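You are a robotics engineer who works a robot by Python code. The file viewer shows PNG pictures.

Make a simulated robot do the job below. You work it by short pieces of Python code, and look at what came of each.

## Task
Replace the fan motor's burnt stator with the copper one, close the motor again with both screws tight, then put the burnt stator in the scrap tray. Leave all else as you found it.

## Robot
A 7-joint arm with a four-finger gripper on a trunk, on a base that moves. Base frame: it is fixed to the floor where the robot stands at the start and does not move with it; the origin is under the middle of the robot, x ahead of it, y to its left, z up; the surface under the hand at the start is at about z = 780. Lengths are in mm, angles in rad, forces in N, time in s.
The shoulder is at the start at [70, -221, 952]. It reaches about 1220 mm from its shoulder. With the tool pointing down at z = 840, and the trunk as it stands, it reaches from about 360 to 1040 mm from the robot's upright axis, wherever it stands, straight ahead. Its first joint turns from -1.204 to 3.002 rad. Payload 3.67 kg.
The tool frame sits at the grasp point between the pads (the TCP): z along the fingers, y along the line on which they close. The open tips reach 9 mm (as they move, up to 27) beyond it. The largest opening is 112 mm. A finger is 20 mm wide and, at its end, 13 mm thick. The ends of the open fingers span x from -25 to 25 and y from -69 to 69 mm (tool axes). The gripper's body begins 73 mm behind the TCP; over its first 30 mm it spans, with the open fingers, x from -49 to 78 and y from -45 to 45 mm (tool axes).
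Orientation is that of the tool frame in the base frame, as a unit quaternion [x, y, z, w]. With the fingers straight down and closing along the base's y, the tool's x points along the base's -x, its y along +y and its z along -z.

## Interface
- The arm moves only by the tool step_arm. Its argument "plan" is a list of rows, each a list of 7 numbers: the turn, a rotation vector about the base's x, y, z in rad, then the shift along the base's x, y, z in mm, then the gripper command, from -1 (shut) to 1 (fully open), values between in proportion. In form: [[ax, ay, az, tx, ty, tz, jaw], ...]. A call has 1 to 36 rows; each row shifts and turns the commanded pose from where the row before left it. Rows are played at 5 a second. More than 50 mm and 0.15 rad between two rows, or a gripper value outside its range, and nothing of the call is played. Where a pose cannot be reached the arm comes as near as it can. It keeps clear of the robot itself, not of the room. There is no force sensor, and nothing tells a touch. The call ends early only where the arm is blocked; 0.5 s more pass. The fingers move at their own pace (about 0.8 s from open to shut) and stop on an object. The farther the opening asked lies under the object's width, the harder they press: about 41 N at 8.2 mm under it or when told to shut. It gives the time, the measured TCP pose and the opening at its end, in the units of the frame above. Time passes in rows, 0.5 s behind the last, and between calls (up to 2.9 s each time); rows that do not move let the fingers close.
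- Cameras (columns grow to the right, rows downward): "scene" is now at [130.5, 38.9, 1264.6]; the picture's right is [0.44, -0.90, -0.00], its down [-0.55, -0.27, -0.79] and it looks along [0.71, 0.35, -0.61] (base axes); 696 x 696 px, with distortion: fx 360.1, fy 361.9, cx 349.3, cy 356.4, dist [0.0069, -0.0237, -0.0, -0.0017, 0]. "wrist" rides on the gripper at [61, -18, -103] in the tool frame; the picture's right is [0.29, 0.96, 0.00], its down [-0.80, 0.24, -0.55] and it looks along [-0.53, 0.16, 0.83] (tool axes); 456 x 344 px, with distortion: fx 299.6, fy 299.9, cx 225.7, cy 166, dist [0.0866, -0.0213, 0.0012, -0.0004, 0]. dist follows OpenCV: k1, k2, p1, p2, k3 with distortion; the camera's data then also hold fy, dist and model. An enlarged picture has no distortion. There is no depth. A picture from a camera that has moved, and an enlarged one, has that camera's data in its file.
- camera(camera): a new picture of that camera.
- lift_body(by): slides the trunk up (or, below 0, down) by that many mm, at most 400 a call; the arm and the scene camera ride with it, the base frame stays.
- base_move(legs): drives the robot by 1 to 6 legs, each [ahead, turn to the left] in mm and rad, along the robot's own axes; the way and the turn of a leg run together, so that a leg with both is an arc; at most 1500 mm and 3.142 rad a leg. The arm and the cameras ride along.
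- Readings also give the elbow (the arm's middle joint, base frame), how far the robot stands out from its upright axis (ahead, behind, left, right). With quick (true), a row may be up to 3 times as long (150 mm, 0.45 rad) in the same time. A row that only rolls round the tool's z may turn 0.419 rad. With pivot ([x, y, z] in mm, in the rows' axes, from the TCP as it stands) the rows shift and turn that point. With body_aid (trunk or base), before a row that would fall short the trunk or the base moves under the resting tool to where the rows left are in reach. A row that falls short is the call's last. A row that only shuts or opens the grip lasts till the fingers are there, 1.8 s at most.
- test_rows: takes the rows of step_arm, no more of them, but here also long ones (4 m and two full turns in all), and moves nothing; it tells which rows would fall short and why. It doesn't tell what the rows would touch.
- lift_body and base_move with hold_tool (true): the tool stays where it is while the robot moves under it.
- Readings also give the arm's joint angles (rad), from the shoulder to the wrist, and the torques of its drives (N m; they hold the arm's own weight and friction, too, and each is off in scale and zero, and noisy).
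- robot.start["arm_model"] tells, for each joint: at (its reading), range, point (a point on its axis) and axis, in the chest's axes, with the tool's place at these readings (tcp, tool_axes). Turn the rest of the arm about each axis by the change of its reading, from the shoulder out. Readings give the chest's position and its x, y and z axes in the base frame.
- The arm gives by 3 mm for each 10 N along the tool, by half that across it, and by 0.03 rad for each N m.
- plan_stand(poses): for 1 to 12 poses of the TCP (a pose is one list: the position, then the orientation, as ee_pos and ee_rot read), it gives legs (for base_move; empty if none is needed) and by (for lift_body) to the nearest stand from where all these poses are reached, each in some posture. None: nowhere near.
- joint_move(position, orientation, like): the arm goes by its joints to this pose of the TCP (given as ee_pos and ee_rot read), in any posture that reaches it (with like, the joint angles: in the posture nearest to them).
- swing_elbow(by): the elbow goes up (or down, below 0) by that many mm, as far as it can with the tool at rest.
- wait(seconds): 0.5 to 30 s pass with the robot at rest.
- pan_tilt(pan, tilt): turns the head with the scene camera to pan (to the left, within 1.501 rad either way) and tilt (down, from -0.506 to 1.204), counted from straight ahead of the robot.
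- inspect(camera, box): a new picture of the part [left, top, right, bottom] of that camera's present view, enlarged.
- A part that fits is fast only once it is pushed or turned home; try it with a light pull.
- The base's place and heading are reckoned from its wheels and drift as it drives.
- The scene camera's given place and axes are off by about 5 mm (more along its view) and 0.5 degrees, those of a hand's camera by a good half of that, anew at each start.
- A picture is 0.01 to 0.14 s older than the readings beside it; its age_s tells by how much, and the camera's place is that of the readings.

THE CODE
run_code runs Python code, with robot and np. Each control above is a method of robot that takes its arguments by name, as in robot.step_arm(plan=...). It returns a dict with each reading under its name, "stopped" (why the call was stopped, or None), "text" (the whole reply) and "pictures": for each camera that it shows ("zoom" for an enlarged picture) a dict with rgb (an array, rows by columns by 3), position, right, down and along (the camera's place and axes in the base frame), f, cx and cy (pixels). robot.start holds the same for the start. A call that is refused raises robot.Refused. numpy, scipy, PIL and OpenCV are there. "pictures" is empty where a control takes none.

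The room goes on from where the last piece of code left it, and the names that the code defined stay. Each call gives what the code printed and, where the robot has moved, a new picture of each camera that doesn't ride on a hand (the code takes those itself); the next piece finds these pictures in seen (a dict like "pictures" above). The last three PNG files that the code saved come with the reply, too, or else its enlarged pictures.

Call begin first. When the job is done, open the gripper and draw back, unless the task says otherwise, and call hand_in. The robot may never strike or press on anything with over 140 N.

Request:
begin()

```text
The code runs in /workdir/runs/start0.
t: 0.0
ee_pos: [545.1, 144.5, 1066.5]
ee_rot: [0.0, 1.0, 0.0, 0.0]
gripper_width: 111.9
joint angles: [2.939, -0.093, 0.686, 1.778, -0.063, -1.15, 0.714]
joint torques: [23.3, 14.3, 0.35, -16.22, 0.0, 0.04, -0.06]
elbow: [202.1, -149.5, 1451.5]
trunk travel left (down, up): [-400.0, 440.0]
robot x, y, heading: [3.4, -2.2, 0.003]
stands out: [611.0, 280.0, 300.0, 300.0]
chest position: [0.3, 0.7, 951.5]
chest axes: [[1.0, 0.0, -0.0001], [0.0, 1.0, 0.0001], [0.0001, -0.0001, 1.0]]
head pan, tilt: [0.452, 0.656]
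at 0 s; pictures: scene
```

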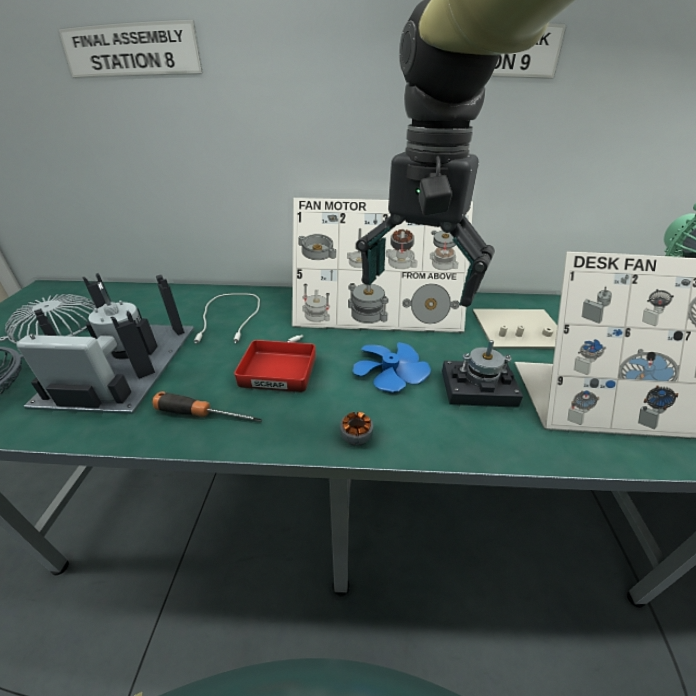

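```python
print(robot.start.keys())
print(robot.start['arm_model'])
r=robot.inspect(camera='scene', box=[285,190,480,340])
r=robot.inspect(camera='scene', box=[430,300,560,420])
r=robot.inspect(camera='scene', box=[320,390,400,460])
print(r['text'])
```

```text
dict_keys(['stopped', 'text', 't', 'ee_pos', 'ee_rot', 'gripper_width', 'joint angles', 'joint torques', 'elbow', 'trunk travel left (down, up)', 'robot x, y, heading', 'stands out', 'chest position', 'chest axes', 'head pan, tilt', 'pictures', 'arm_model'])
{'at': [2.93931, -0.09285, 0.68574, 1.77762, -0.06248, -1.14947, 0.71384], 'range': [[-1.15192, 2.96706], [-0.40143, 2.56563], [-2.56563, 2.56563], [0.03491, 2.51327], [-2.86234, 2.86234], [-2.00713, 2.00713], [-3.00197, 3.00197]], 'point': [[69.9, -136.1, 0.1], [69.9, -221.4, 0.1], [101.1, -206.9, 152.3], [201.1, -150.1, 499.5], [319.8, -50.2, 470.1], [544.8, 145.0, 336.7], [544.8, 145.0, 281.7]], 'axis': [[0.0, -1.0, 0.0001], [0.9796, 0.0, -0.2007], [0.1999, 0.0928, 0.9754], [-0.6348, 0.7706, 0.0567], [0.6894, 0.598, -0.4087], [0.6553, -0.7554, 0.0002], [0.0003, 0.0, -1.0]], 'slides': [False, False, False, False, False, False, False], 'tcp': [544.9, 145.0, 115.2], 'tool_axes': [[-1.0, -0.0006, -0.0003], [-0.0006, 1.0, 0.0], [0.0003, 0.0, -1.0]]}
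8.70 times; it has an f, cx and cy of its own
at 0 s; pictures: 002_zoom.png, 003_zoom.png, 004_zoom.png
```

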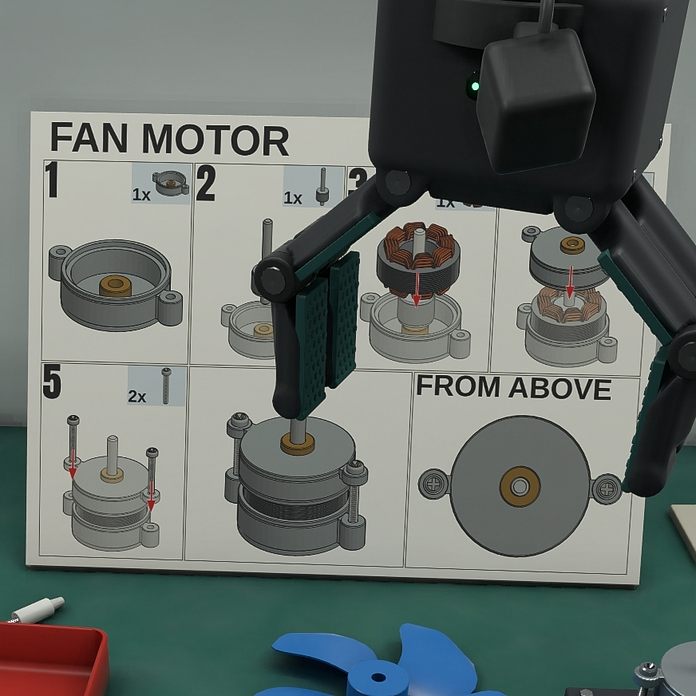

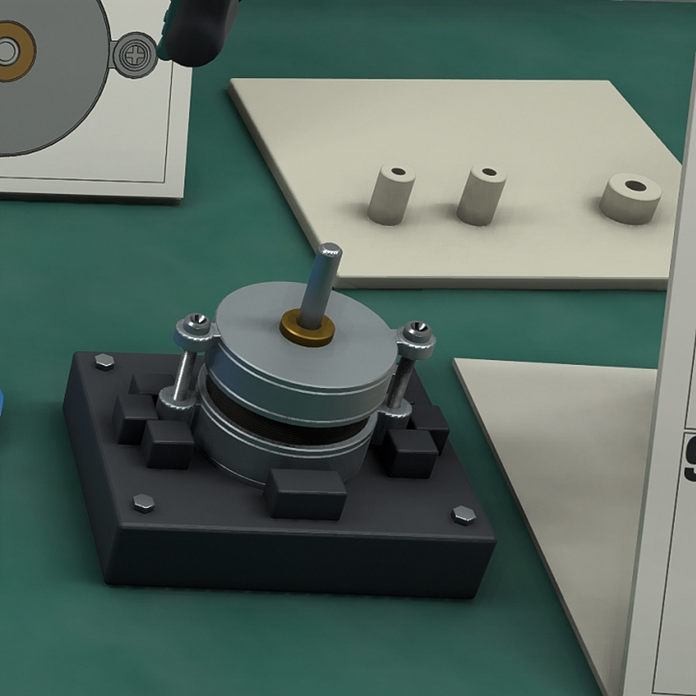

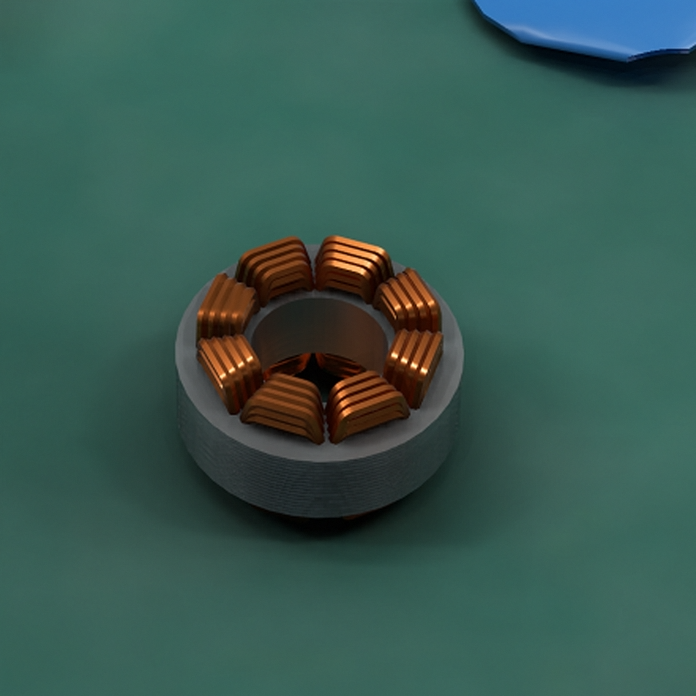

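```python
r=robot.inspect(camera='scene', box=[145,350,275,480])
r=robot.camera(camera='wrist')
print(r['text'])
p=r['pictures']['wrist']; print({k:v for k,v in p.items() if k!='rgb'})
from PIL import Image
Image.fromarray(p['rgb']).save('w.png')
r=robot.inspect(camera='scene', box=[455,335,520,400])
Image.fromarray(r['pictures']['zoom']['rgb']).save('z1.png')
r=robot.inspect(camera='scene', box=[145,350,275,480])
Image.fromarray(r['pictures']['zoom']['rgb']).save('z2.png')
print({k:v for k,v in r['pictures']['zoom'].items() if k!='rgb'})
print({k:v for k,v in robot.start['pictures']['scene'].items() if k!='rgb'})
```

```text
taken
{'position': array([ 484.9,  126.1, 1169.8]), 'right': array([-0.2892,  0.9572, -0.0014]), 'down': array([0.7958, 0.2412, 0.5555]), 'along': array([ 0.5321,  0.1596, -0.8315]), 'f': 299.6, 'cx': 225.7, 'cy': 166.0, 'fy': 299.9, 'dist': array([ 0.0866, -0.0213,  0.0012, -0.0004,  0.    ]), 'model': 'radial', 'age_s': 0.048}
{'position': array([ 130.5,   38.9, 1264.6]), 'right': array([ 4.372e-01, -8.993e-01, -2.000e-04]), 'down': array([-0.5489, -0.2667, -0.7922]), 'along': array([ 0.7124,  0.3465, -0.6103]), 'f': 1930.4, 'cx': 1093.2, 'cy': 35.2, 'age_s': 0.045}
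{'position': array([ 130.5,   38.9, 1264.6]), 'right': array([ 4.372e-01, -8.993e-01, -2.000e-04]), 'down': array([-0.5489, -0.2667, -0.7922]), 'along': array([ 0.7124,  0.3465, -0.6103]), 'f': 360.1, 'cx': 349.3, 'cy': 356.4, 'fy': 361.9, 'dist': array([ 0.0069, -0.0237, -0.    , -0.0017,  0.    ]), 'model': 'radial', 'age_s': 0.045}
at 0 s; pictures: w.png, z1.png, z2.png
```

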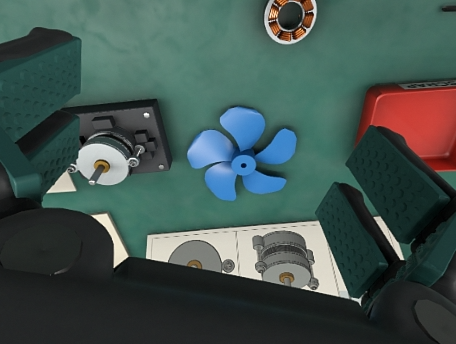

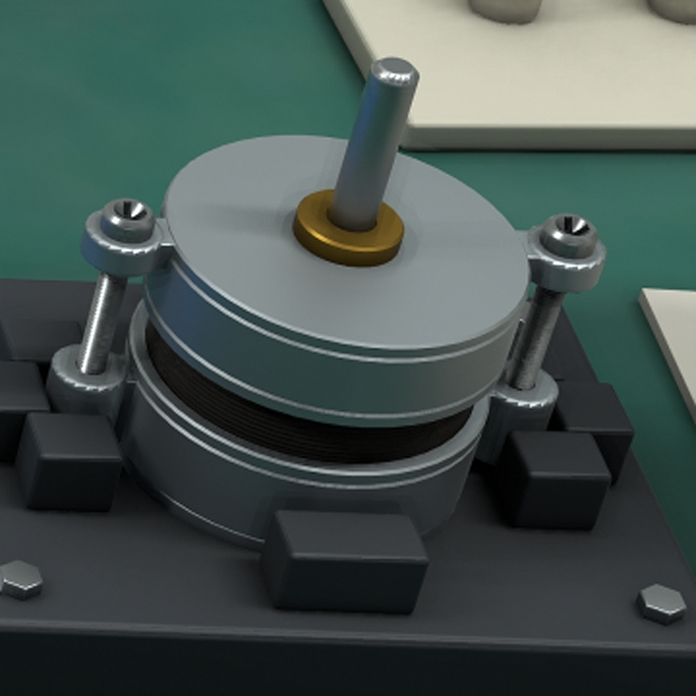

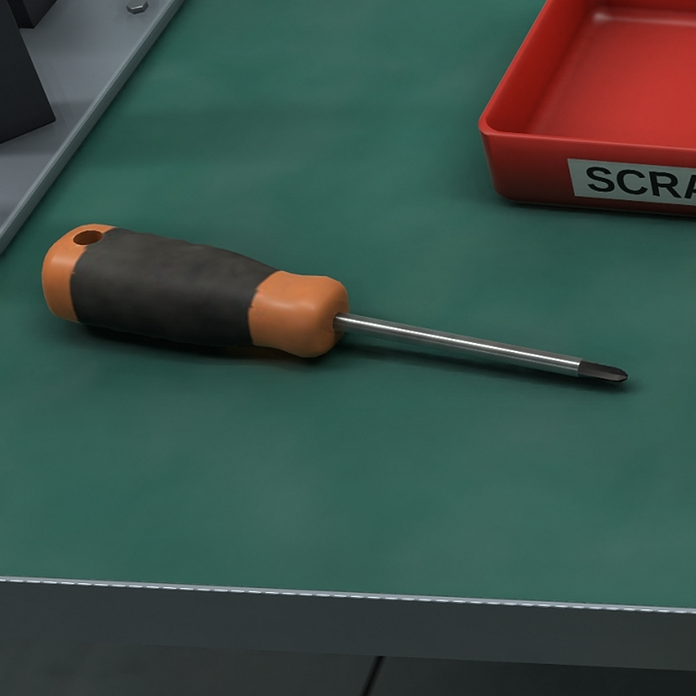

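```python
import cv2
from scipy.spatial.transform import Rotation as R
from PIL import Image, ImageDraw
np.set_printoptions(precision=2, suppress=True, linewidth=150)
def ray(p,u,v):
    fx=p['f']; fy=p.get('fy',fx)
    if 'dist' in p and p['dist'] is not None:
        K=np.array([[fx,0,p['cx']],[0,fy,p['cy']],[0,0,1.]])
        x,y=cv2.undistortPoints(np.array([[[u,v]]],float),K,np.array(p['dist'],float))[0,0]
    else:
        x=(u-p['cx'])/fx; y=(v-p['cy'])/fy
    d=np.array(p['along'])+x*np.array(p['right'])+y*np.array(p['down'])
    return np.array(p['position'],float), d/np.linalg.norm(d)
def onz(p,u,v,z):
    o,d=ray(p,u,v); return o+d*(z-o[2])/d[2]
def proj(p,X):
    X=np.atleast_2d(np.array(X,float))-np.array(p['position'])
    c=np.stack([X@np.array(p['right']),X@np.array(p['down']),X@np.array(p['along'])],1)
    fx=p['f']; fy=p.get('fy',fx)
    K=np.array([[fx,0,p['cx']],[0,fy,p['cy']],[0,0,1.]])
    d=np.array(p['dist'],float) if p.get('dist') is not None else np.zeros(5)
    return cv2.projectPoints(c,np.zeros(3),np.zeros(3),K,d)[0][:,0,:].squeeze()
def tri(obs):
    A=np.zeros((3,3));b=np.zeros(3);rs=[]
    for p,u,v in obs:
        o,d=ray(p,u,v); M=np.eye(3)-np.outer(d,d); A+=M;b+=M@o;rs.append((o,M))
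    X=np.linalg.solve(A,b)
    return X,[np.linalg.norm(M@(X-o)) for o,M in rs]
def save(p,name,scale=1):
    im=Image.fromarray(p['rgb'])
    if scale!=1: im=im.resize((int(im.width*scale),int(im.height*scale)),Image.BICUBIC)
    im.save(name)
S0=robot.start['pictures']['scene']; W0=p
for n,(u,v,z) in dict(stator=(357,424,805),shafttip=(491,342,880),sd_end=(154,401,795),sd_tip=(262,421,785),tray=(276,370,785),post1=(503,333,790),post2=(519,333,790),ring=(547,332,790),edge1=(10,451,780),edge2=(690,483,780),fan=(391,358,795)).items():
    print(n,onz(S0,u,v,z))
print(tri([(S0,491.5,342),(W0,92,181)]))
print(tri([(S0,357,421),(W0,291,13)]))
print(tri([(S0,391,358),(W0,243,165)]))
```

```text
stator [505.85 207.04 805.  ]
shafttip [732.86  40.7  880.  ]
sd_end [401.51 569.86 795.  ]
sd_tip [455.19 368.57 785.  ]
tray [582.31 428.05 785.  ]
post1 [924.05  21.29 790.  ]
post2 [940.65 -12.81 790.  ]
ring [974.39 -72.46 790.  ]
edge1 [219.51 708.37 780.  ]
edge2 [ 639.98 -297.98  780.  ]
fan [712.41 223.37 795.  ]
(array([734.47,  38.4 , 880.67]), [np.float64(1.9028218035015458), np.float64(1.9028218035014637)])
(array([508.35, 206.7 , 809.33]), [np.float64(1.508540021117737), np.float64(1.508540021117799)])
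(array([718.25, 224.38, 790.33]), [np.float64(0.815389198892106), np.float64(0.8153891988920157)])
at 0 s; pictures: none, as the robot has not moved
```

```python
ST={'r':robot.start,'jaw':1.0}
def upd(r):
    ST['r']=r
    if r.get('stopped'): print('STOPPED:',r['stopped'])
    return r
def pose():
    r=ST['r']; return np.array(r['ee_pos'],float), R.from_quat(r['ee_rot'])
DOWN=R.from_quat([0,1,0,0])
def Rz(a): return R.from_rotvec([0,0,a])
def rows_to(p0,R0,p1,R1,jaw,step=40,astep=0.13,n=None):
    dp=np.array(p1,float)-p0; rv=(R1*R0.inv()).as_rotvec()
    if n is None: n=max(1,int(np.ceil(max(np.linalg.norm(dp)/step,np.linalg.norm(rv)/astep))))
    return [[*map(float,rv/n),*map(float,dp/n),float(jaw)] for _ in range(n)]
def play(rows,**k):
    for i in range(0,len(rows),36):
        r=upd(robot.step_arm(plan=rows[i:i+36],**k))
        if r.get('stopped'): break
    return r
def show():
    r=ST['r']; p,Q=pose()
    print('t',r['t'],'pos',p,'zaxis',np.round(Q.as_matrix()[:,2],3).tolist(),'xaxis',np.round(Q.as_matrix()[:,0],3).tolist(),'w',r['gripper_width'],'\n  q',r['joint angles'],'\n  tau',r['joint torques'],'elbow',r['elbow'],'chest',r['chest position'])
def goto(p1,R1=None,jaw=None,step=40,astep=0.13,test=False,**k):
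    p0,R0=pose()
    if R1 is None: R1=R0
    if jaw is None: jaw=ST['jaw']
    rows=rows_to(p0,R0,p1,R1,jaw,step,astep)
    if test: return robot.test_rows(plan=rows[:36])['text']
    ST['jaw']=jaw
    return play(rows,**k)
print(goto([640,40,1000],DOWN,test=True))
r=goto([640,40,1000],DOWN); print(r['text']); show()
W1=robot.camera(camera='wrist')['pictures']['wrist']; save(W1,'w.png',2)
z=robot.inspect(camera='scene', box=[285,190,480,340])['pictures']['zoom']; save(z,'z1.png')
```

```text
every row is in reach
t: 1.3
ee_pos: [640.8, 39.7, 1000.1]
ee_rot: [0.001, 1.0, 0.001, -0.002]
gripper_width: 111.9
joint angles: [2.747, 0.065, 0.6, 1.789, -0.304, -1.075, 0.693]
joint torques: [31.55, 6.41, 4.72, -14.77, -0.04, 0.12, -0.03]
elbow: [298.3, -233.5, 1418.2]
joints allow a turn about the tool's z of: [1.571, -4.363]
trunk travel left (down, up): [-400.0, 440.0]
robot x, y, heading: [3.4, -2.2, 0.003]
stands out: [709.0, 280.0, 300.0, 316.0]
chest position: [0.0, 0.7, 951.2]
chest axes: [[1.0, 0.0001, 0.0002], [-0.0001, 1.0, 0.0001], [-0.0002, -0.0001, 1.0]]
head pan, tilt: [0.452, 0.656]
t 1.3 pos [ 640.8   39.7 1000.1] zaxis [-0.004, 0.002, -1.0] xaxis [-1.0, 0.002, 0.004] w 111.9 
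  q [2.747, 0.065, 0.6, 1.789, -0.304, -1.075, 0.693] 
  tau [31.55, 6.41, 4.72, -14.77, -0.04, 0.12, -0.03] elbow [298.3, -233.5, 1418.2] chest [0.0, 0.7, 951.2]
at 1 s; pictures: scene, w.png, z1.png
```

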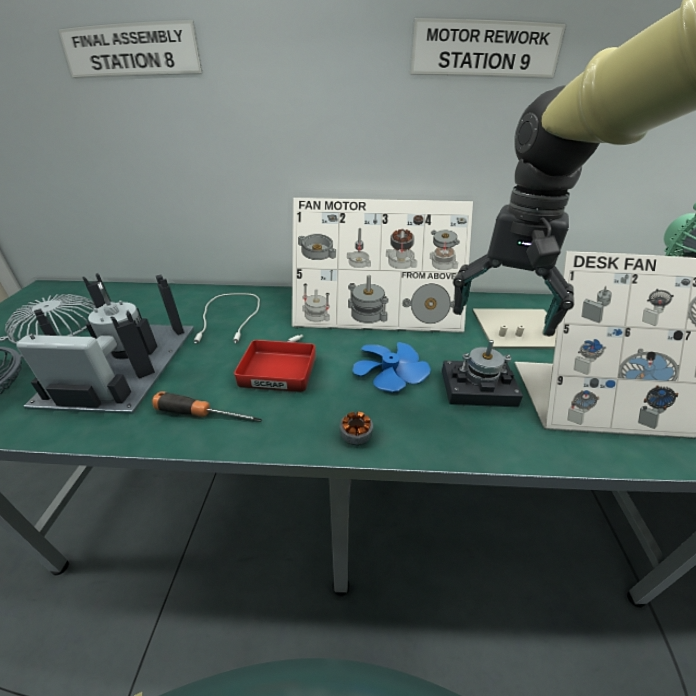

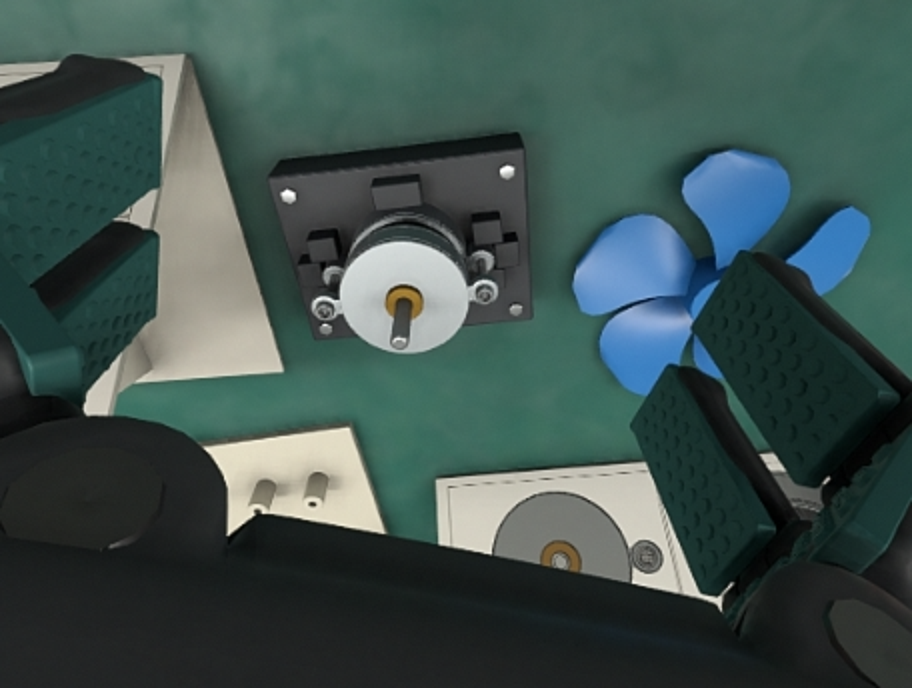

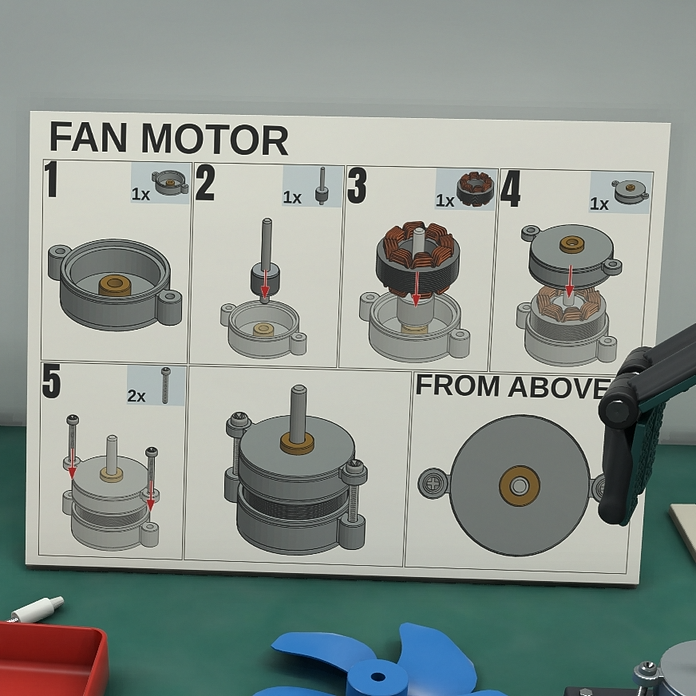

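```python
def zoom(cam,box,name=None):
    z=robot.inspect(camera=cam, box=[float(b) for b in box])['pictures']['zoom']
    if name: save(z,name)
    return z
Z1=zoom('wrist',[130,60,270,200],'z1.png'); print(Z1['rgb'].shape,{k:v for k,v in Z1.items() if k!='rgb'})
Z2=zoom('wrist',[150,120,260,190],'z2.png'); print(Z2['rgb'].shape)
Z3=zoom('scene',[430,230,696,450],'z3.png'); print(Z3['rgb'].shape)
```

```text
(347, 456, 3) {'position': array([ 580.7,   20.3, 1104.1]), 'right': array([-0.29,  0.96,  0.  ]), 'down': array([0.8 , 0.24, 0.55]), 'along': array([ 0.53,  0.16, -0.83]), 'f': 749.1, 'cx': 291.2, 'cy': 262.1, 'age_s': 0.046}
(347, 456, 3)
(696, 696, 3)
at 1 s; pictures: z1.png, z2.png, z3.png
```

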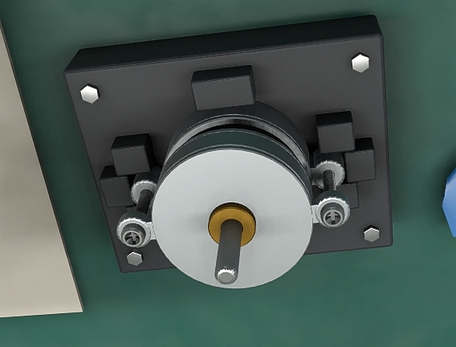

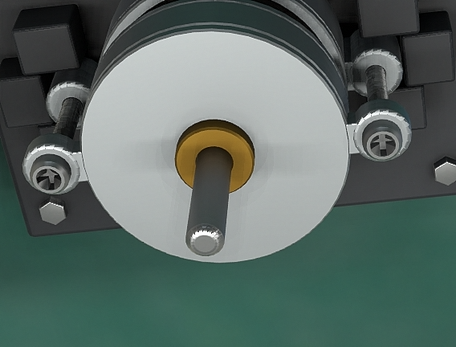

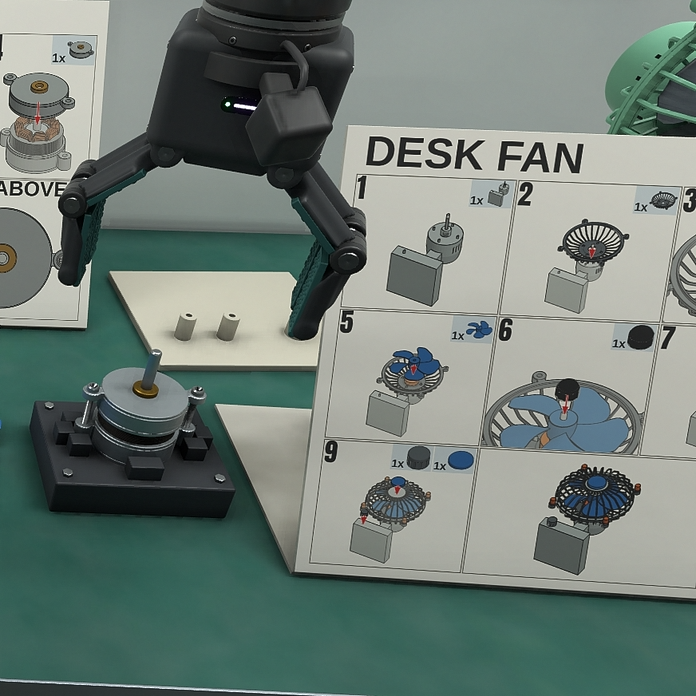

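```python
print('board bottom-left',onz(Z3,293,573,782), 'base back-left',onz(Z3,215,405,782), 'bottom right part',onz(Z3,696,598,782))
print('via wrist',onz(W1,188/2,55/2,782),onz(W1,283/2,372/2,782))
a=onz(Z3,293,573,782); b=onz(Z3,696,598,782); e=(b-a)/np.linalg.norm(b-a); print(e, np.arctan2(e[0],-e[1]))
o,d=ray(Z3,348,125); t=((a-o)@e)/(d@e); print('top-left',o+t*d)
Zs=zoom('scene',[430,300,560,420])
pts={'shaft':((330,249),(226,274)),'scrL':((198,320),(332,216)),'scrR':((419,328),(133,238)),'b_bl':((104,360),(372,234)),'b_fl':((144,502),(360,61)),'b_fr':((463,514),(89,93))}
P={}
for k,(s,w) in pts.items():
    P[k],res=tri([(Zs,*s),(Z1,*w)]); print(k,P[k],np.array(res))
print(np.linalg.norm(P['scrL']-P['scrR']))
print(tri([(Zs,398,171),(W1,313/2,502/2)]),tri([(Zs,488,171),(W1,258/2,510/2)]))
```

```text
board bottom-left [657.83 -85.48 782.  ] base back-left [831.23 -16.84 782.  ] bottom right part [ 752.23 -329.44  782.  ]
via wrist [668.09 -85.06 782.  ] [848.08 -15.63 782.  ]
[ 0.36 -0.93  0.  ] 0.3692038291632235
top-left [ 795.85  -32.07 1042.65]
shaft [732.95  41.05 881.89] [1.54 1.54]
scrL [715.11  76.65 851.7 ] [1.72 1.72]
scrR [751.3    4.64 846.46] [1.24 1.24]
b_bl [745.97 109.2  800.62] [2.21 2.21]
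b_fl [669.    76.15 802.  ] [1.3 1.3]
b_fr [717.17 -27.89 797.33] [0.09 0.09]
80.7625310396825
(array([966.33,  23.3 , 783.47]), [np.float64(2.1689918953375042), np.float64(2.168991895337513)]) (array([997.  , -15.83, 775.91]), [np.float64(1.1387910942567199), np.float64(1.1387910942567283)])
at 1 s; pictures: 017_zoom.png
```

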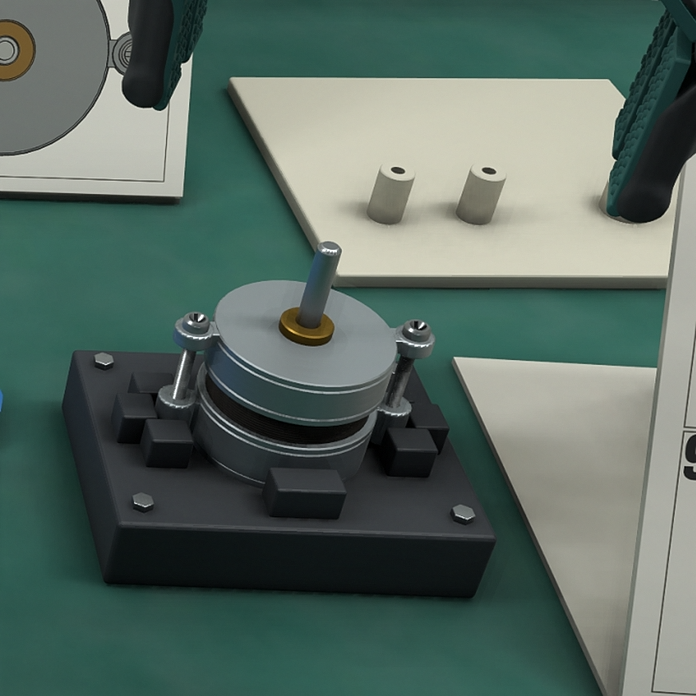

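```python
CAMP=np.array([61,-18,-103.]); CAMA=np.array([-0.532,0.160,0.8315])
def T(yaw): return Rz(yaw)*DOWN
def viewpose(M,Q,D): return np.array(M,float)-Q.apply(CAMP+D*CAMA)
def wpic(name=None,scale=2):
    p=robot.camera(camera='wrist')['pictures']['wrist']
    if name: save(p,name,scale)
    return p
def zoomat(cam,X,half,name=None,p=None):
    if p is None: p=robot.camera(camera=cam)['pictures'][cam]
    u,v=proj(p,X); H,W=p['rgb'].shape[:2]; hv=half*H/W
    u=np.clip(u,half,W-half); v=np.clip(v,hv,H-hv)
    return zoom(cam,[u-half,v-hv,u+half,v+hv],name)
M=np.array([733,41,830.])
VIEWS=[]
def takeview(tag):
    p=wpic(); z=zoomat('wrist',M,100,p=p)
    zs={k:zoomat('wrist',P[k],38,p=p) for k in P}
    VIEWS.append(dict(tag=tag,p=p,z=z,zs=zs,r=ST['r'])); return VIEWS[-1]
P['b_br']=P['b_bl']+P['b_fr']-P['b_fl']
for yaw,D in [(0.38,270),(-0.4,270),(-1.19,270)]:
    Q=T(yaw); tp=viewpose(M,Q,D); print(tp); goto(tp,Q); show(); v=takeview((yaw,D))
    im=np.hstack([v['p']['rgb'],v['z']['rgb'][:344]]); Image.fromarray(im).save(f'v{len(VIEWS)}.png')
```

```text
[665.6  -13.06 951.5 ]
t 2.4 pos [664.1 -12.8 953.1] zaxis [0.004, 0.001, -1.0] xaxis [-0.928, -0.373, -0.004] w 111.9 
  q [2.655, 0.173, 0.599, 1.831, -0.471, -1.028, 0.363] 
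  tau [35.29, 1.75, 7.17, -13.93, 0.09, 0.07, -0.12] elbow [337.0, -288.7, 1393.8] chest [0.3, 0.7, 951.2]
[647.07  49.97 951.5 ]
t 4.3 pos [647.4  51.  949.9] zaxis [0.002, -0.002, -1.0] xaxis [-0.919, 0.394, -0.002] w 111.9 
  q [2.742, -0.054, 0.508, 1.81, -0.182, -0.962, 1.002] 
  tau [31.85, 9.8, 2.89, -14.5, -0.01, 0.03, -0.1] elbow [301.0, -174.7, 1414.8] chest [0.4, 0.7, 951.7]
[678.89 108.35 951.5 ]
t 6.2 pos [679.4 107.4 951.8] zaxis [-0.001, -0.002, -1.0] xaxis [-0.377, 0.926, -0.001] w 111.9 
  q [2.695, -0.169, 0.501, 1.663, -0.089, -1.014, 1.751] 
  tau [34.75, 13.63, 0.79, -15.29, 0.09, -0.01, -0.13] elbow [320.3, -116.9, 1395.2] chest [0.2, 0.6, 951.5]
at 6 s; pictures: scene, v1.png, v2.png, v3.png
```

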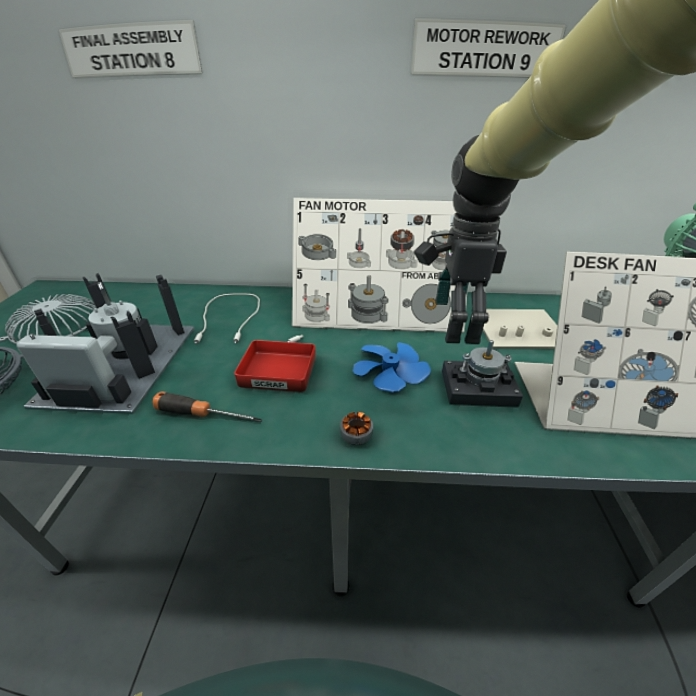

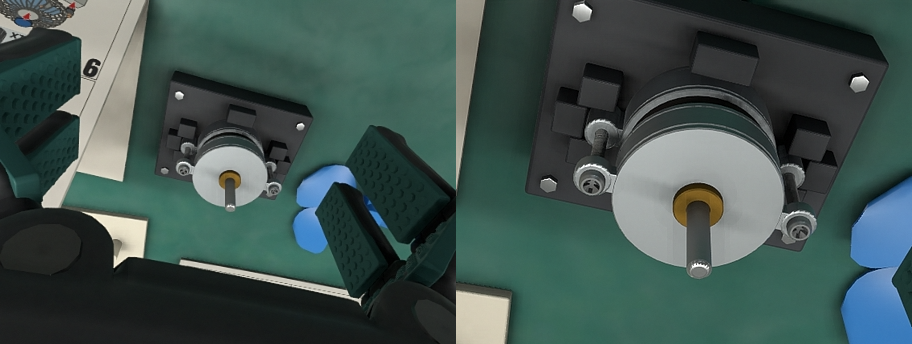

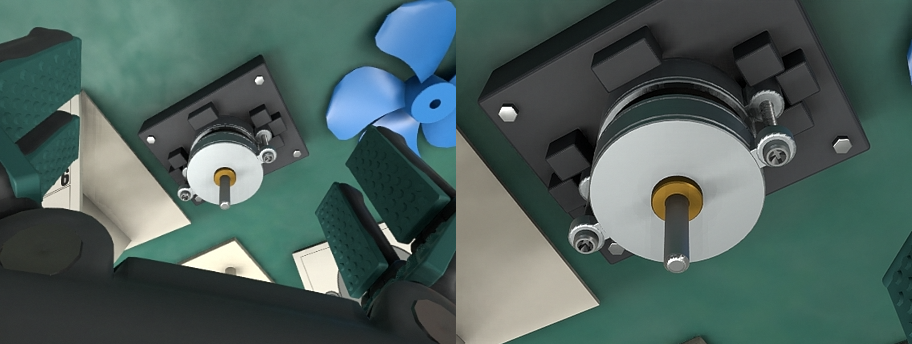

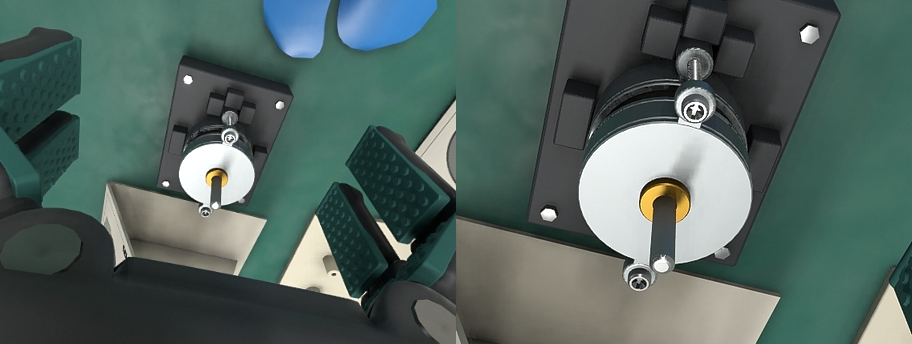

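```python
keys=list(P.keys())
def crop(z,c,h,s=1):
    im=Image.fromarray(z['rgb']); x0=int(round(c[0]))-h; y0=int(round(c[1]))-h
    return im.crop((x0,y0,x0+2*h,y0+2*h)).resize((2*h*s,2*h*s),Image.BICUBIC),(x0,y0)
mont=Image.new('RGB',(160*len(keys),160*len(VIEWS))); ORG={}
for i,v in enumerate(VIEWS):
    for j,k in enumerate(keys):
        z=v['zs'][k]; im,o=crop(z,proj(z,P[k]),80); ORG[i,k]=o; mont.paste(im,(160*j,160*i))
mont.save('m.png'); print(keys, z['f'])
```

```text
['shaft', 'scrL', 'scrR', 'b_bl', 'b_fl', 'b_fr', 'b_br'] 1801.8
at 6 s; pictures: m.png
```

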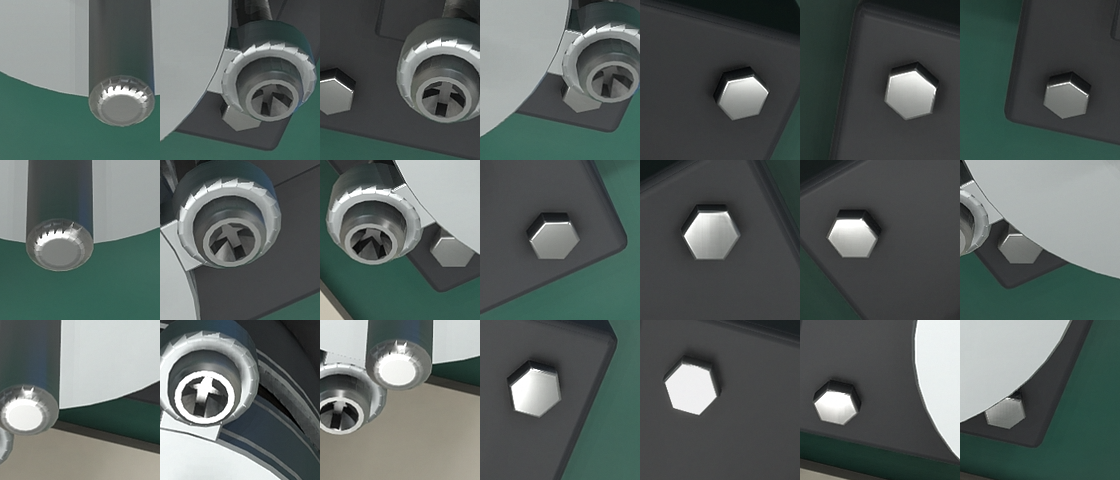

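```python
from scipy.optimize import least_squares
picks={0:dict(shaft=(121,108),scrL=(273,100),scrR=(444,102),b_fl=(742,97),b_fr=(910,94),b_br=(1066,99)),
1:dict(shaft=(59,251),scrL=(232,243),scrR=(374,243),b_bl=(554,242),b_fl=(711,235),b_fr=(852,238)),
2:dict(shaft=(24,414),scrL=(204,397),scrR=(338,415),b_bl=(535,393),b_fl=(691,387),b_fr=(836,406),b_br=(1005,411))}
OBS=[]
for i,d in picks.items():
    for k,(x,y) in d.items():
        j=keys.index(k); o=ORG[i,k]; OBS.append((k,VIEWS[i]['zs'][k],x-160*j+o[0],y-160*i+o[1]))
for k,(u,v) in dict(shaft=(226,274),scrL=(332,215),scrR=(133,237),b_bl=(372,234),b_fl=(360,61.5),b_fr=(89,93),b_br=(134,258)).items(): OBS.append((k,Z1,u,v))
def corr(p,c):
    B=np.stack([p['right'],p['down'],p['along']],1).astype(float)
    U,_,Vt=np.linalg.svd(B); B=U@Vt
    q=dict(p); q['position']=np.array(p['position'])+B@c[:3]
    B2=B@R.from_rotvec(c[3:6]).as_matrix(); q['right'],q['down'],q['along']=B2.T
    return q
def ba(OBS,P,c0=np.zeros(6)):
    ks=sorted({o[0] for o in OBS})
    def f(x):
        c=x[:6]; X={k:x[6+3*i:9+3*i] for i,k in enumerate(ks)}; res=[]
        for k,z,u,v in OBS:
            q=corr(z,c); d=np.linalg.norm(X[k]-q['position'])
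            res+=list((proj(q,X[k])-[u,v])*d/z['f']/0.3)
        return np.r_[res,c[:3]/3,c[3:]/0.005]
    s=least_squares(f,np.r_[c0,np.concatenate([P[k] for k in ks])],x_scale=np.r_[1,1,1,.003,.003,.003,np.ones(3*len(ks))])
    return s.x[:6],{k:s.x[6+3*i:9+3*i] for i,k in enumerate(ks)},s
CW,PB,s=ba(OBS,P)
print(CW[:3],CW[3:]*1000,'rms mm',np.sqrt(np.mean(s.fun[:-6]**2))*0.3)
print('sd',np.sqrt(np.diag(np.linalg.inv(s.jac.T@s.jac)))[:9]*[1,1,1,1000,1000,1000,1,1,1])
for k in PB: print(k,PB[k])
print(np.linalg.norm(PB['scrL']-PB['scrR']),(PB['scrL']+PB['scrR'])/2)
print((s.fun[:-6]*0.3).reshape(-1,2).T)
```

```text
[ 1.99 -0.39 -3.48] [3.79 1.45 2.6 ] rms mm 0.6370386216221701
sd [0.87 1.97 2.55 2.74 3.17 3.84 0.5  0.45 3.42]
b_bl [742.   111.67 804.47]
b_br [785.24   8.07 806.63]
b_fl [664.66  78.97 806.24]
b_fr [709.22 -25.   807.36]
scrL [709.29  78.96 858.54]
scrR [739.82   7.61 859.37]
shaft [724.64  42.99 891.76]
77.60916214609497 [724.56  43.28 858.95]
[[-0.64 -0.94 -0.58 -0.73 -0.81 -0.78  1.36  1.12  1.33  0.95  1.36  1.72 -0.67 -0.77 -0.64 -0.04 -0.43 -0.72 -0.35 -0.25  0.24 -0.2  -0.71  0.31
   0.09  0.77]
 [-0.11 -0.1  -0.13 -0.41 -0.28  0.34 -0.53 -0.55 -0.19 -0.39 -0.18 -0.22  0.42  0.39  0.32  0.38  0.82  0.78 -0.04  0.23  0.33 -0.01 -0.12 -0.2
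  -0.27 -0.27]]
at 6 s; pictures: none, as the robot has not moved
```

```python
def blob(z,X,h=45,thr=None):
    c=proj(z,X); g=z['rgb'].astype(float).mean(2)
    x0,y0=int(c[0])-h,int(c[1])-h
    n,lab,st,ce=cv2.connectedComponentsWithStats((g>(thr or 115)).astype(np.uint8))
    best=min((i for i in range(1,n) if st[i,4]>300),key=lambda i:np.linalg.norm(ce[i]-c))
    return ce[best]
p=wpic(); u,v=proj(p,PB['b_fl']); box=[u-38,v-29,u+38,v+29]
def meas(tag):
    z=zoom('wrist',box); c=blob(z,PB['b_fl']); X=onz(z,*c,806); r=ST['r']
    print(tag,r['ee_pos'],r['ee_rot'],c,X,r['joint angles'],r['chest position'])
meas('start')
for d in [(0,0,0),(0,0,0),(1,0,0),(1,0,0),(1,0,0),(-1,0,0),(-1,0,0),(-1,0,0),(0,0,0)]:
    play([[0,0,0,*d,1.0]]); meas(d)
upd(robot.wait(seconds=2)); meas('wait')
save(p,'w.png')
```

```text
start [679.4, 107.4, 951.8] [0.558, 0.83, -0.001, 0.0] [215.35 185.82] [664.48  76.21 806.  ] [2.695, -0.169, 0.501, 1.663, -0.089, -1.014, 1.751] [0.2, 0.6, 951.5]
(0, 0, 0) [679.6, 107.6, 951.9] [0.558, 0.83, -0.001, 0.0] [212.53 185.12] [664.41  76.24 806.  ] [2.695, -0.169, 0.501, 1.663, -0.089, -1.014, 1.749] [0.3, 0.7, 951.5]
(0, 0, 0) [679.6, 107.6, 951.9] [0.556, 0.831, -0.001, -0.001] [212.24 185.  ] [664.41  76.24 806.  ] [2.695, -0.169, 0.501, 1.663, -0.089, -1.014, 1.749] [0.4, 0.7, 951.5]
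(1, 0, 0) [679.6, 107.5, 951.9] [0.556, 0.831, -0.001, -0.001] [212.15 184.46] [664.39  76.22 806.  ] [2.695, -0.169, 0.501, 1.663, -0.089, -1.014, 1.749] [0.3, 0.7, 951.5]
(1, 0, 0) [680.4, 107.2, 951.0] [0.556, 0.831, -0.001, -0.001] [204.35 174.21] [663.56  73.96 806.  ] [2.693, -0.169, 0.497, 1.66, -0.091, -1.014, 1.747] [0.5, 0.7, 951.5]
(1, 0, 0) [682.5, 108.2, 951.6] [0.556, 0.831, -0.001, -0.001] [198.   171.74] [664.75  74.93 806.  ] [2.691, -0.169, 0.497, 1.658, -0.091, -1.016, 1.747] [0.4, 0.7, 951.5]
(-1, 0, 0) [682.0, 108.0, 951.5] [0.556, 0.831, -0.001, -0.001] [202.91 173.2 ] [663.98  75.71 806.  ] [2.691, -0.169, 0.497, 1.66, -0.091, -1.014, 1.747] [0.4, 0.7, 951.5]
(-1, 0, 0) [680.8, 108.3, 951.8] [0.556, 0.831, 0.0, 0.0] [210.11 178.62] [664.17  75.65 806.  ] [2.695, -0.169, 0.499, 1.662, -0.089, -1.014, 1.747] [0.2, 0.7, 951.5]
(-1, 0, 0) [679.5, 109.1, 951.6] [0.556, 0.831, -0.001, -0.001] [214.35 185.83] [665.14  75.66 806.  ] [2.697, -0.169, 0.499, 1.663, -0.089, -1.012, 1.749] [0.3, 0.7, 951.5]
(0, 0, 0) [679.6, 109.1, 951.5] [0.556, 0.831, -0.001, -0.001] [214.36 185.86] [665.18  75.66 806.  ] [2.697, -0.169, 0.499, 1.663, -0.089, -1.012, 1.749] [0.4, 0.7, 951.5]
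wait [679.6, 109.1, 951.5] [0.556, 0.831, -0.001, -0.001] [214.48 185.99] [665.18  75.69 806.  ] [2.697, -0.169, 0.499, 1.663, -0.089, -1.012, 1.749] [0.4, 0.7, 951.5]
at 12 s; pictures: scene, w.png
```

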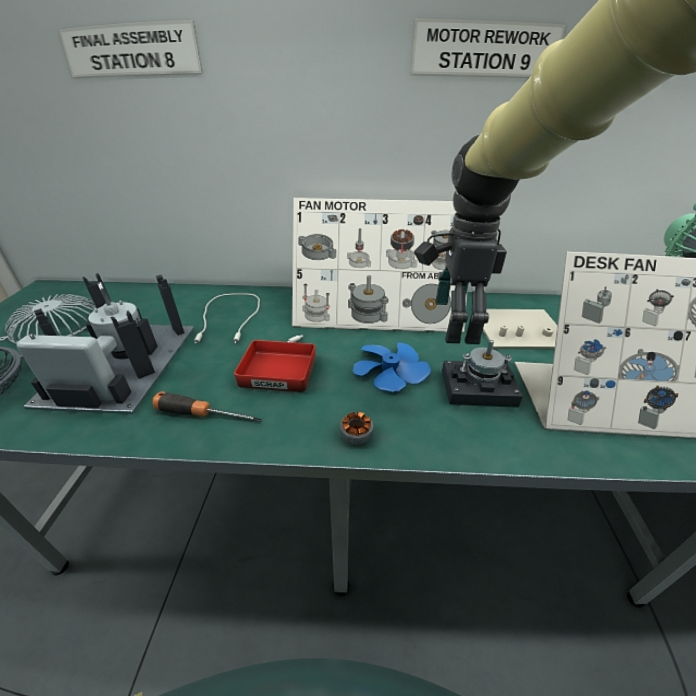

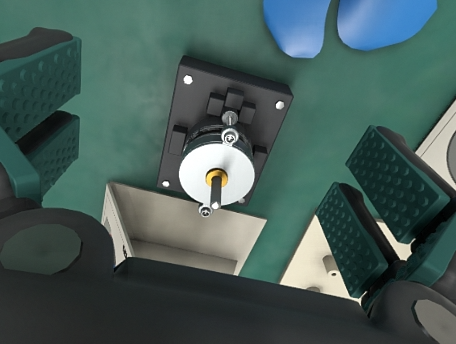

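```python
# rebuild commanded pose
cp=np.array([679.26,107.36,951.4]); cR=DOWN
prevs=[R.from_quat([0.001,1.0,0.001,-0.002])]+[R.from_quat(v['r']['ee_rot']) for v in VIEWS[:2]]
for pr,yaw in zip(prevs,[0.38,-0.4,-1.19]): cR=(T(yaw)*pr.inv())*cR
CMD={'p':cp,'R':cR}
print((cR*pose()[1].inv()).as_rotvec()*1000)
LOG=[]
def play(rows,pivot=None,**k):
    for i in range(0,len(rows),36):
        ch=rows[i:i+36]
        r=upd(robot.step_arm(plan=ch,**k))
        for w in ch:
            CMD['R']=R.from_rotvec(w[:3])*CMD['R']; CMD['p']=CMD['p']+np.array(w[3:6]); ST['jaw']=w[6]
        LOG.append((CMD['p'].copy(),CMD['R'],r['ee_pos'],r['ee_rot']))
        if r.get('stopped') or np.linalg.norm(CMD['p']-pose()[0])>25:
            print('!! resync',r['text']); CMD['p'],CMD['R']=pose(); raise RuntimeError('move fell short')
    return r
def goto(p1=None,R1=None,jaw=None,step=40,astep=0.13,test=False,**k):
    p0,R0=CMD['p'],CMD['R']
    if p1 is None: p1=p0
    if R1 is None: R1=R0
    if jaw is None: jaw=ST['jaw']
    rows=rows_to(p0,R0,p1,R1,jaw,step,astep)
    if test: return robot.test_rows(plan=rows_to(p0,R0,p1,R1,jaw,n=min(36,len(rows))))['text']
    return play(rows,**k)
def err():
    p,Q=pose(); return p-CMD['p'], (Q*CMD['R'].inv()).as_rotvec()*1000
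def show():
    r=ST['r']; p,Q=pose(); e=err()
    print('t',r['t'],'cmd',CMD['p'],'err',e[0],'mrad',e[1].round(0),'w',r['gripper_width'],'\n  q',r['joint angles'],'tau',r['joint torques'],'elbow',r['elbow'],'chest z',r['chest position'][2])
d=(PB['b_bl']-PB['b_br']+PB['b_fl']-PB['b_fr']); TH=np.arctan2(-d[0],d[1]); print('fixture heading',TH, np.arctan2(-(PB['scrL']-PB['scrR'])[0],(PB['scrL']-PB['scrR'])[1]))
TH=0.40
U=np.array([np.cos(TH),np.sin(TH),0]); V=np.array([-np.sin(TH),np.cos(TH),0]); ZZ=np.array([0,0,1.])
def uv(X): X=np.array(X,float); return np.array([X@U,X@V,X[2]])
def xy(u,v,z): return u*U+v*V+z*ZZ
# scene camera correction from the motor features
sp={'shaft':(329,248),'scrL':(197,319),'scrR':(418,327),'b_bl':(103,359),'b_fl':(143,501),'b_fr':(462,513)}
def fs(c): 
    q=corr(Zs,c); return np.r_[np.concatenate([(proj(q,PB[k])-sp[k])/1.5 for k in sp]),c[:3]/5,c[3:]/0.009]
s=least_squares(fs,np.zeros(6),x_scale=[1,1,1,.003,.003,.003]); CS=s.x; print(CS[:3],CS[3:]*1000,s.fun)
Sc=corr(S0,CS)
for k in PB: print(k,uv(PB[k]))
for n,(u,v,z) in dict(FMbr=(465,332,780),FMbl=(291,325,780),DFbl=(546,428,780),DFback=(515,362,782),sd_end=(154,401,795),sd_tip=(262,421,795),tray=(304,391,780),post1=(503,329,805),post2=(519,329,805),ring=(547,331,797),edge1=(10,451,780),edge2=(340,468,780),edge3=(690,483,780),fan=(391,358,795),stator=(357,424,805)).items():
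    print(n,uv(onz(Sc,u,v,z)))
def onv(p,u,v,vv):
    o,d=ray(p,u,v); return o+d*(vv-o@V)/(d@V)
print('DF top',uv(onv(corr(Z3,CS),348,125,uv(onz(corr(Z3,CS),293,573,780))[1])))
print('FM top left',uv(onv(Sc,293,198,uv(onz(Sc,291,325,780))[1])),'FM top right',uv(onv(Sc,473,201,uv(onz(Sc,465,332,780))[1])))
```

```text
[ 2.78 -2.21 -6.31]
fixture heading 0.40013822708302244 0.40430011206514727
[ -5.44  -2.6  -13.14] [-1.53 -2.81 -8.24] [ 1.15 -0.57  0.04 -0.05 -0.12 -1.17 -0.29  0.86 -1.45  0.9   0.48  0.07 -1.09 -0.52 -2.63 -0.17 -0.31 -0.92]
b_bl [ 726.91 -186.09  804.47]
b_br [ 726.4  -298.35  806.63]
b_fl [ 642.95 -186.09  806.24]
b_fr [ 643.5  -299.21  807.36]
scrL [ 684.05 -203.49  858.54]
scrR [ 684.38 -281.09  859.37]
shaft [ 684.18 -242.59  891.76]
FMbr [ 882.   -253.47  780.  ]
FMbl [884.45 180.5  780.  ]
DFbl [ 579.53 -339.8   780.  ]
DFback [ 766.72 -340.03  782.  ]
sd_end [586.57 380.72 795.  ]
sd_tip [550.62 167.45 795.  ]
tray [647.2  109.45 780.  ]
post1 [ 862.79 -334.19  805.  ]
post2 [ 865.38 -372.44  805.  ]
ring [ 873.72 -443.71  797.  ]
edge1 [468.8  580.18 780.  ]
edge2 [473.44  23.33 780.  ]
edge3 [ 476.   -531.45  780.  ]
fan [746.27 -65.73 795.  ]
stator [545.29  -0.4  805.  ]
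DF top [ 725.37 -337.81 1049.13]
FM top left [1043.45  180.5  1041.59] FM top right [1052.14 -253.47 1041.92]
at 12 s; pictures: none, as the robot has not moved
```

```python
goto(xy(580,-120,1020),T(-0.6))
goto(xy(540,200,1020),T(1.0))
Q=T(1.80); SDc=xy(570,285,795)
tp=viewpose(SDc,Q,300); print(uv(tp)); print(goto(tp,Q,test=True))
goto(tp,Q); show()
A1=wpic('w.png')
```

```text
[582.8  182.74 941.45]
every row is in reach
t 18.6 cmd [465.64 395.27 941.45] err [ 1.16 -0.67 -0.05] mrad [-2.  4.  2.] w 111.9 
  q [2.32, -0.229, 1.344, 1.557, -0.787, -1.26, -0.237] tau [33.46, 18.47, 13.04, -11.31, 0.14, 0.2, -0.05] elbow [441.3, -69.9, 1285.5] chest z 951.4
at 19 s; pictures: scene, w.png
```

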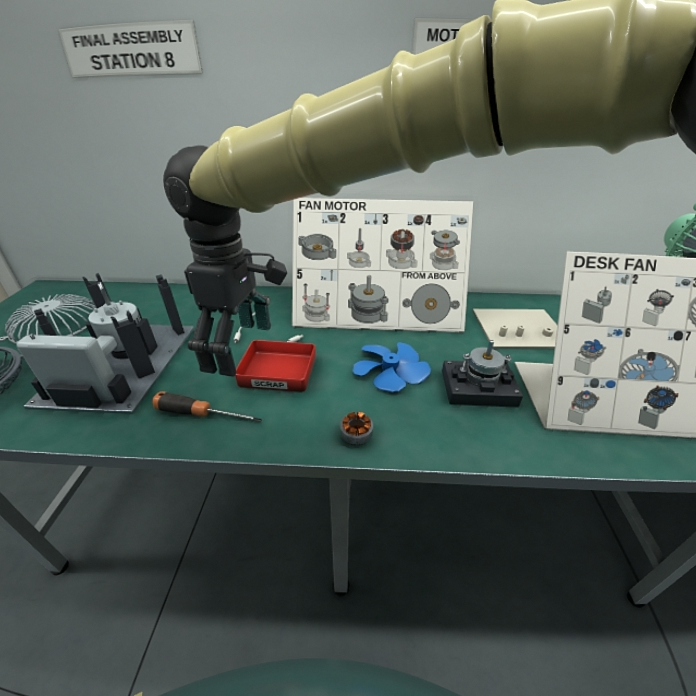

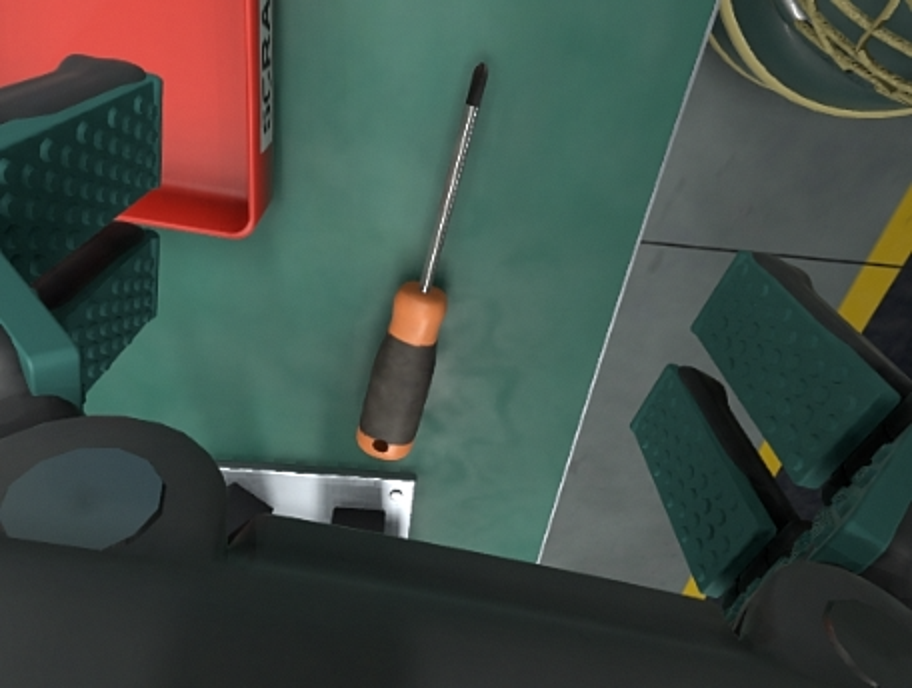

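```python
SP={'tip':xy(550.6,167.5,790),'hole':xy(585,368,805),'neck':xy(568,268,793)}
SV=[]
def sview():
    p=wpic(); zs={k:zoomat('wrist',SP[k],57,p=p) for k in SP}
    SV.append(dict(p=p,zs=zs,cmd=(CMD['p'].copy(),CMD['R']),r=ST['r']))
sview()
ax=(SP['tip']-xy(586.6,380.7,790)); ax/=np.linalg.norm(ax); side=np.cross(ZZ,ax)
for Q in [R.from_rotvec(-0.45*side)*T(1.8), R.from_rotvec(-0.45*side)*T(1.8), ]:
    print(Q.apply(CAMA))
Q2=R.from_rotvec(0.5*side)*T(1.8); print(Q2.apply(CAMA))
Qa=Q2 if Q2.apply(CAMA)[2]<Q.apply(CAMA)[2] else Q
tp=viewpose(SDc,Qa,300); print(uv(tp)); goto(tp,Qa); show(); sview()
Qb=T(0.6); tp=viewpose(SDc,Qb,330); print(uv(tp)); goto(tp,Qb); show(); sview()
mont=Image.new('RGB',(456*3,344*3))
for i,v in enumerate(SV):
    for j,k in enumerate(SP): mont.paste(Image.fromarray(v['zs'][k]['rgb']),(456*j,344*i))
mont.save('m.png')
```

```text
[-0.18  0.08 -0.98]
[-0.18  0.08 -0.98]
[-0.35  0.81 -0.47]
[595.05 255.24 969.8 ]
!! resync t: 21.0
ee_pos: [455.8, 439.5, 958.1]
ee_rot: [0.775, -0.616, 0.109, 0.089]
gripper_width: 111.9
joint angles: [2.075, -0.41, 1.599, 1.297, -1.103, -1.808, -0.098]
joint torques: [34.99, 16.39, 15.76, -6.99, -0.06, -0.34, -0.05]
elbow: [472.6, 18.9, 1176.0]
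out of reach, approached as far as the arm can: row 3 (row 3: joint 2 at its end (1 is at the shoulder); short by 10.0 mm and 0.052 rad)
joints allow a turn about the tool's z of: [0.0, -2.793]
trunk travel left (down, up): [-400.0, 440.0]
robot x, y, heading: [3.4, -2.2, 0.003]
stands out: [566.0, 280.0, 553.0, 309.0]
chest position: [0.1, 0.7, 951.0]
chest axes: [[1.0, 0.0001, -0.0002], [-0.0001, 1.0, -0.0005], [0.0002, 0.0005, 1.0]]
head pan, tilt: [0.452, 0.656]
Traceback (most recent call last):
  File "code13", line 13, in <module>
    tp=viewpose(SDc,Qa,300); print(uv(tp)); goto(tp,Qa); show(); sview()
                                            ~~~~^^^^^^^
  File "code11", line 26, in goto
    return play(rows,**k)
  File "code11", line 17, in play
    print('!! resync',r['text']); CMD['p'],CMD['R']=pose(); raise RuntimeError('move fell short')
                                                            ^^^^^^^^^^^^^^^^^^^^^^^^^^^^^^^^^^^^^
RuntimeError: move fell short
at 21 s; pictures: scene, 079_zoom.png, 080_zoom.png, 081_zoom.png
```

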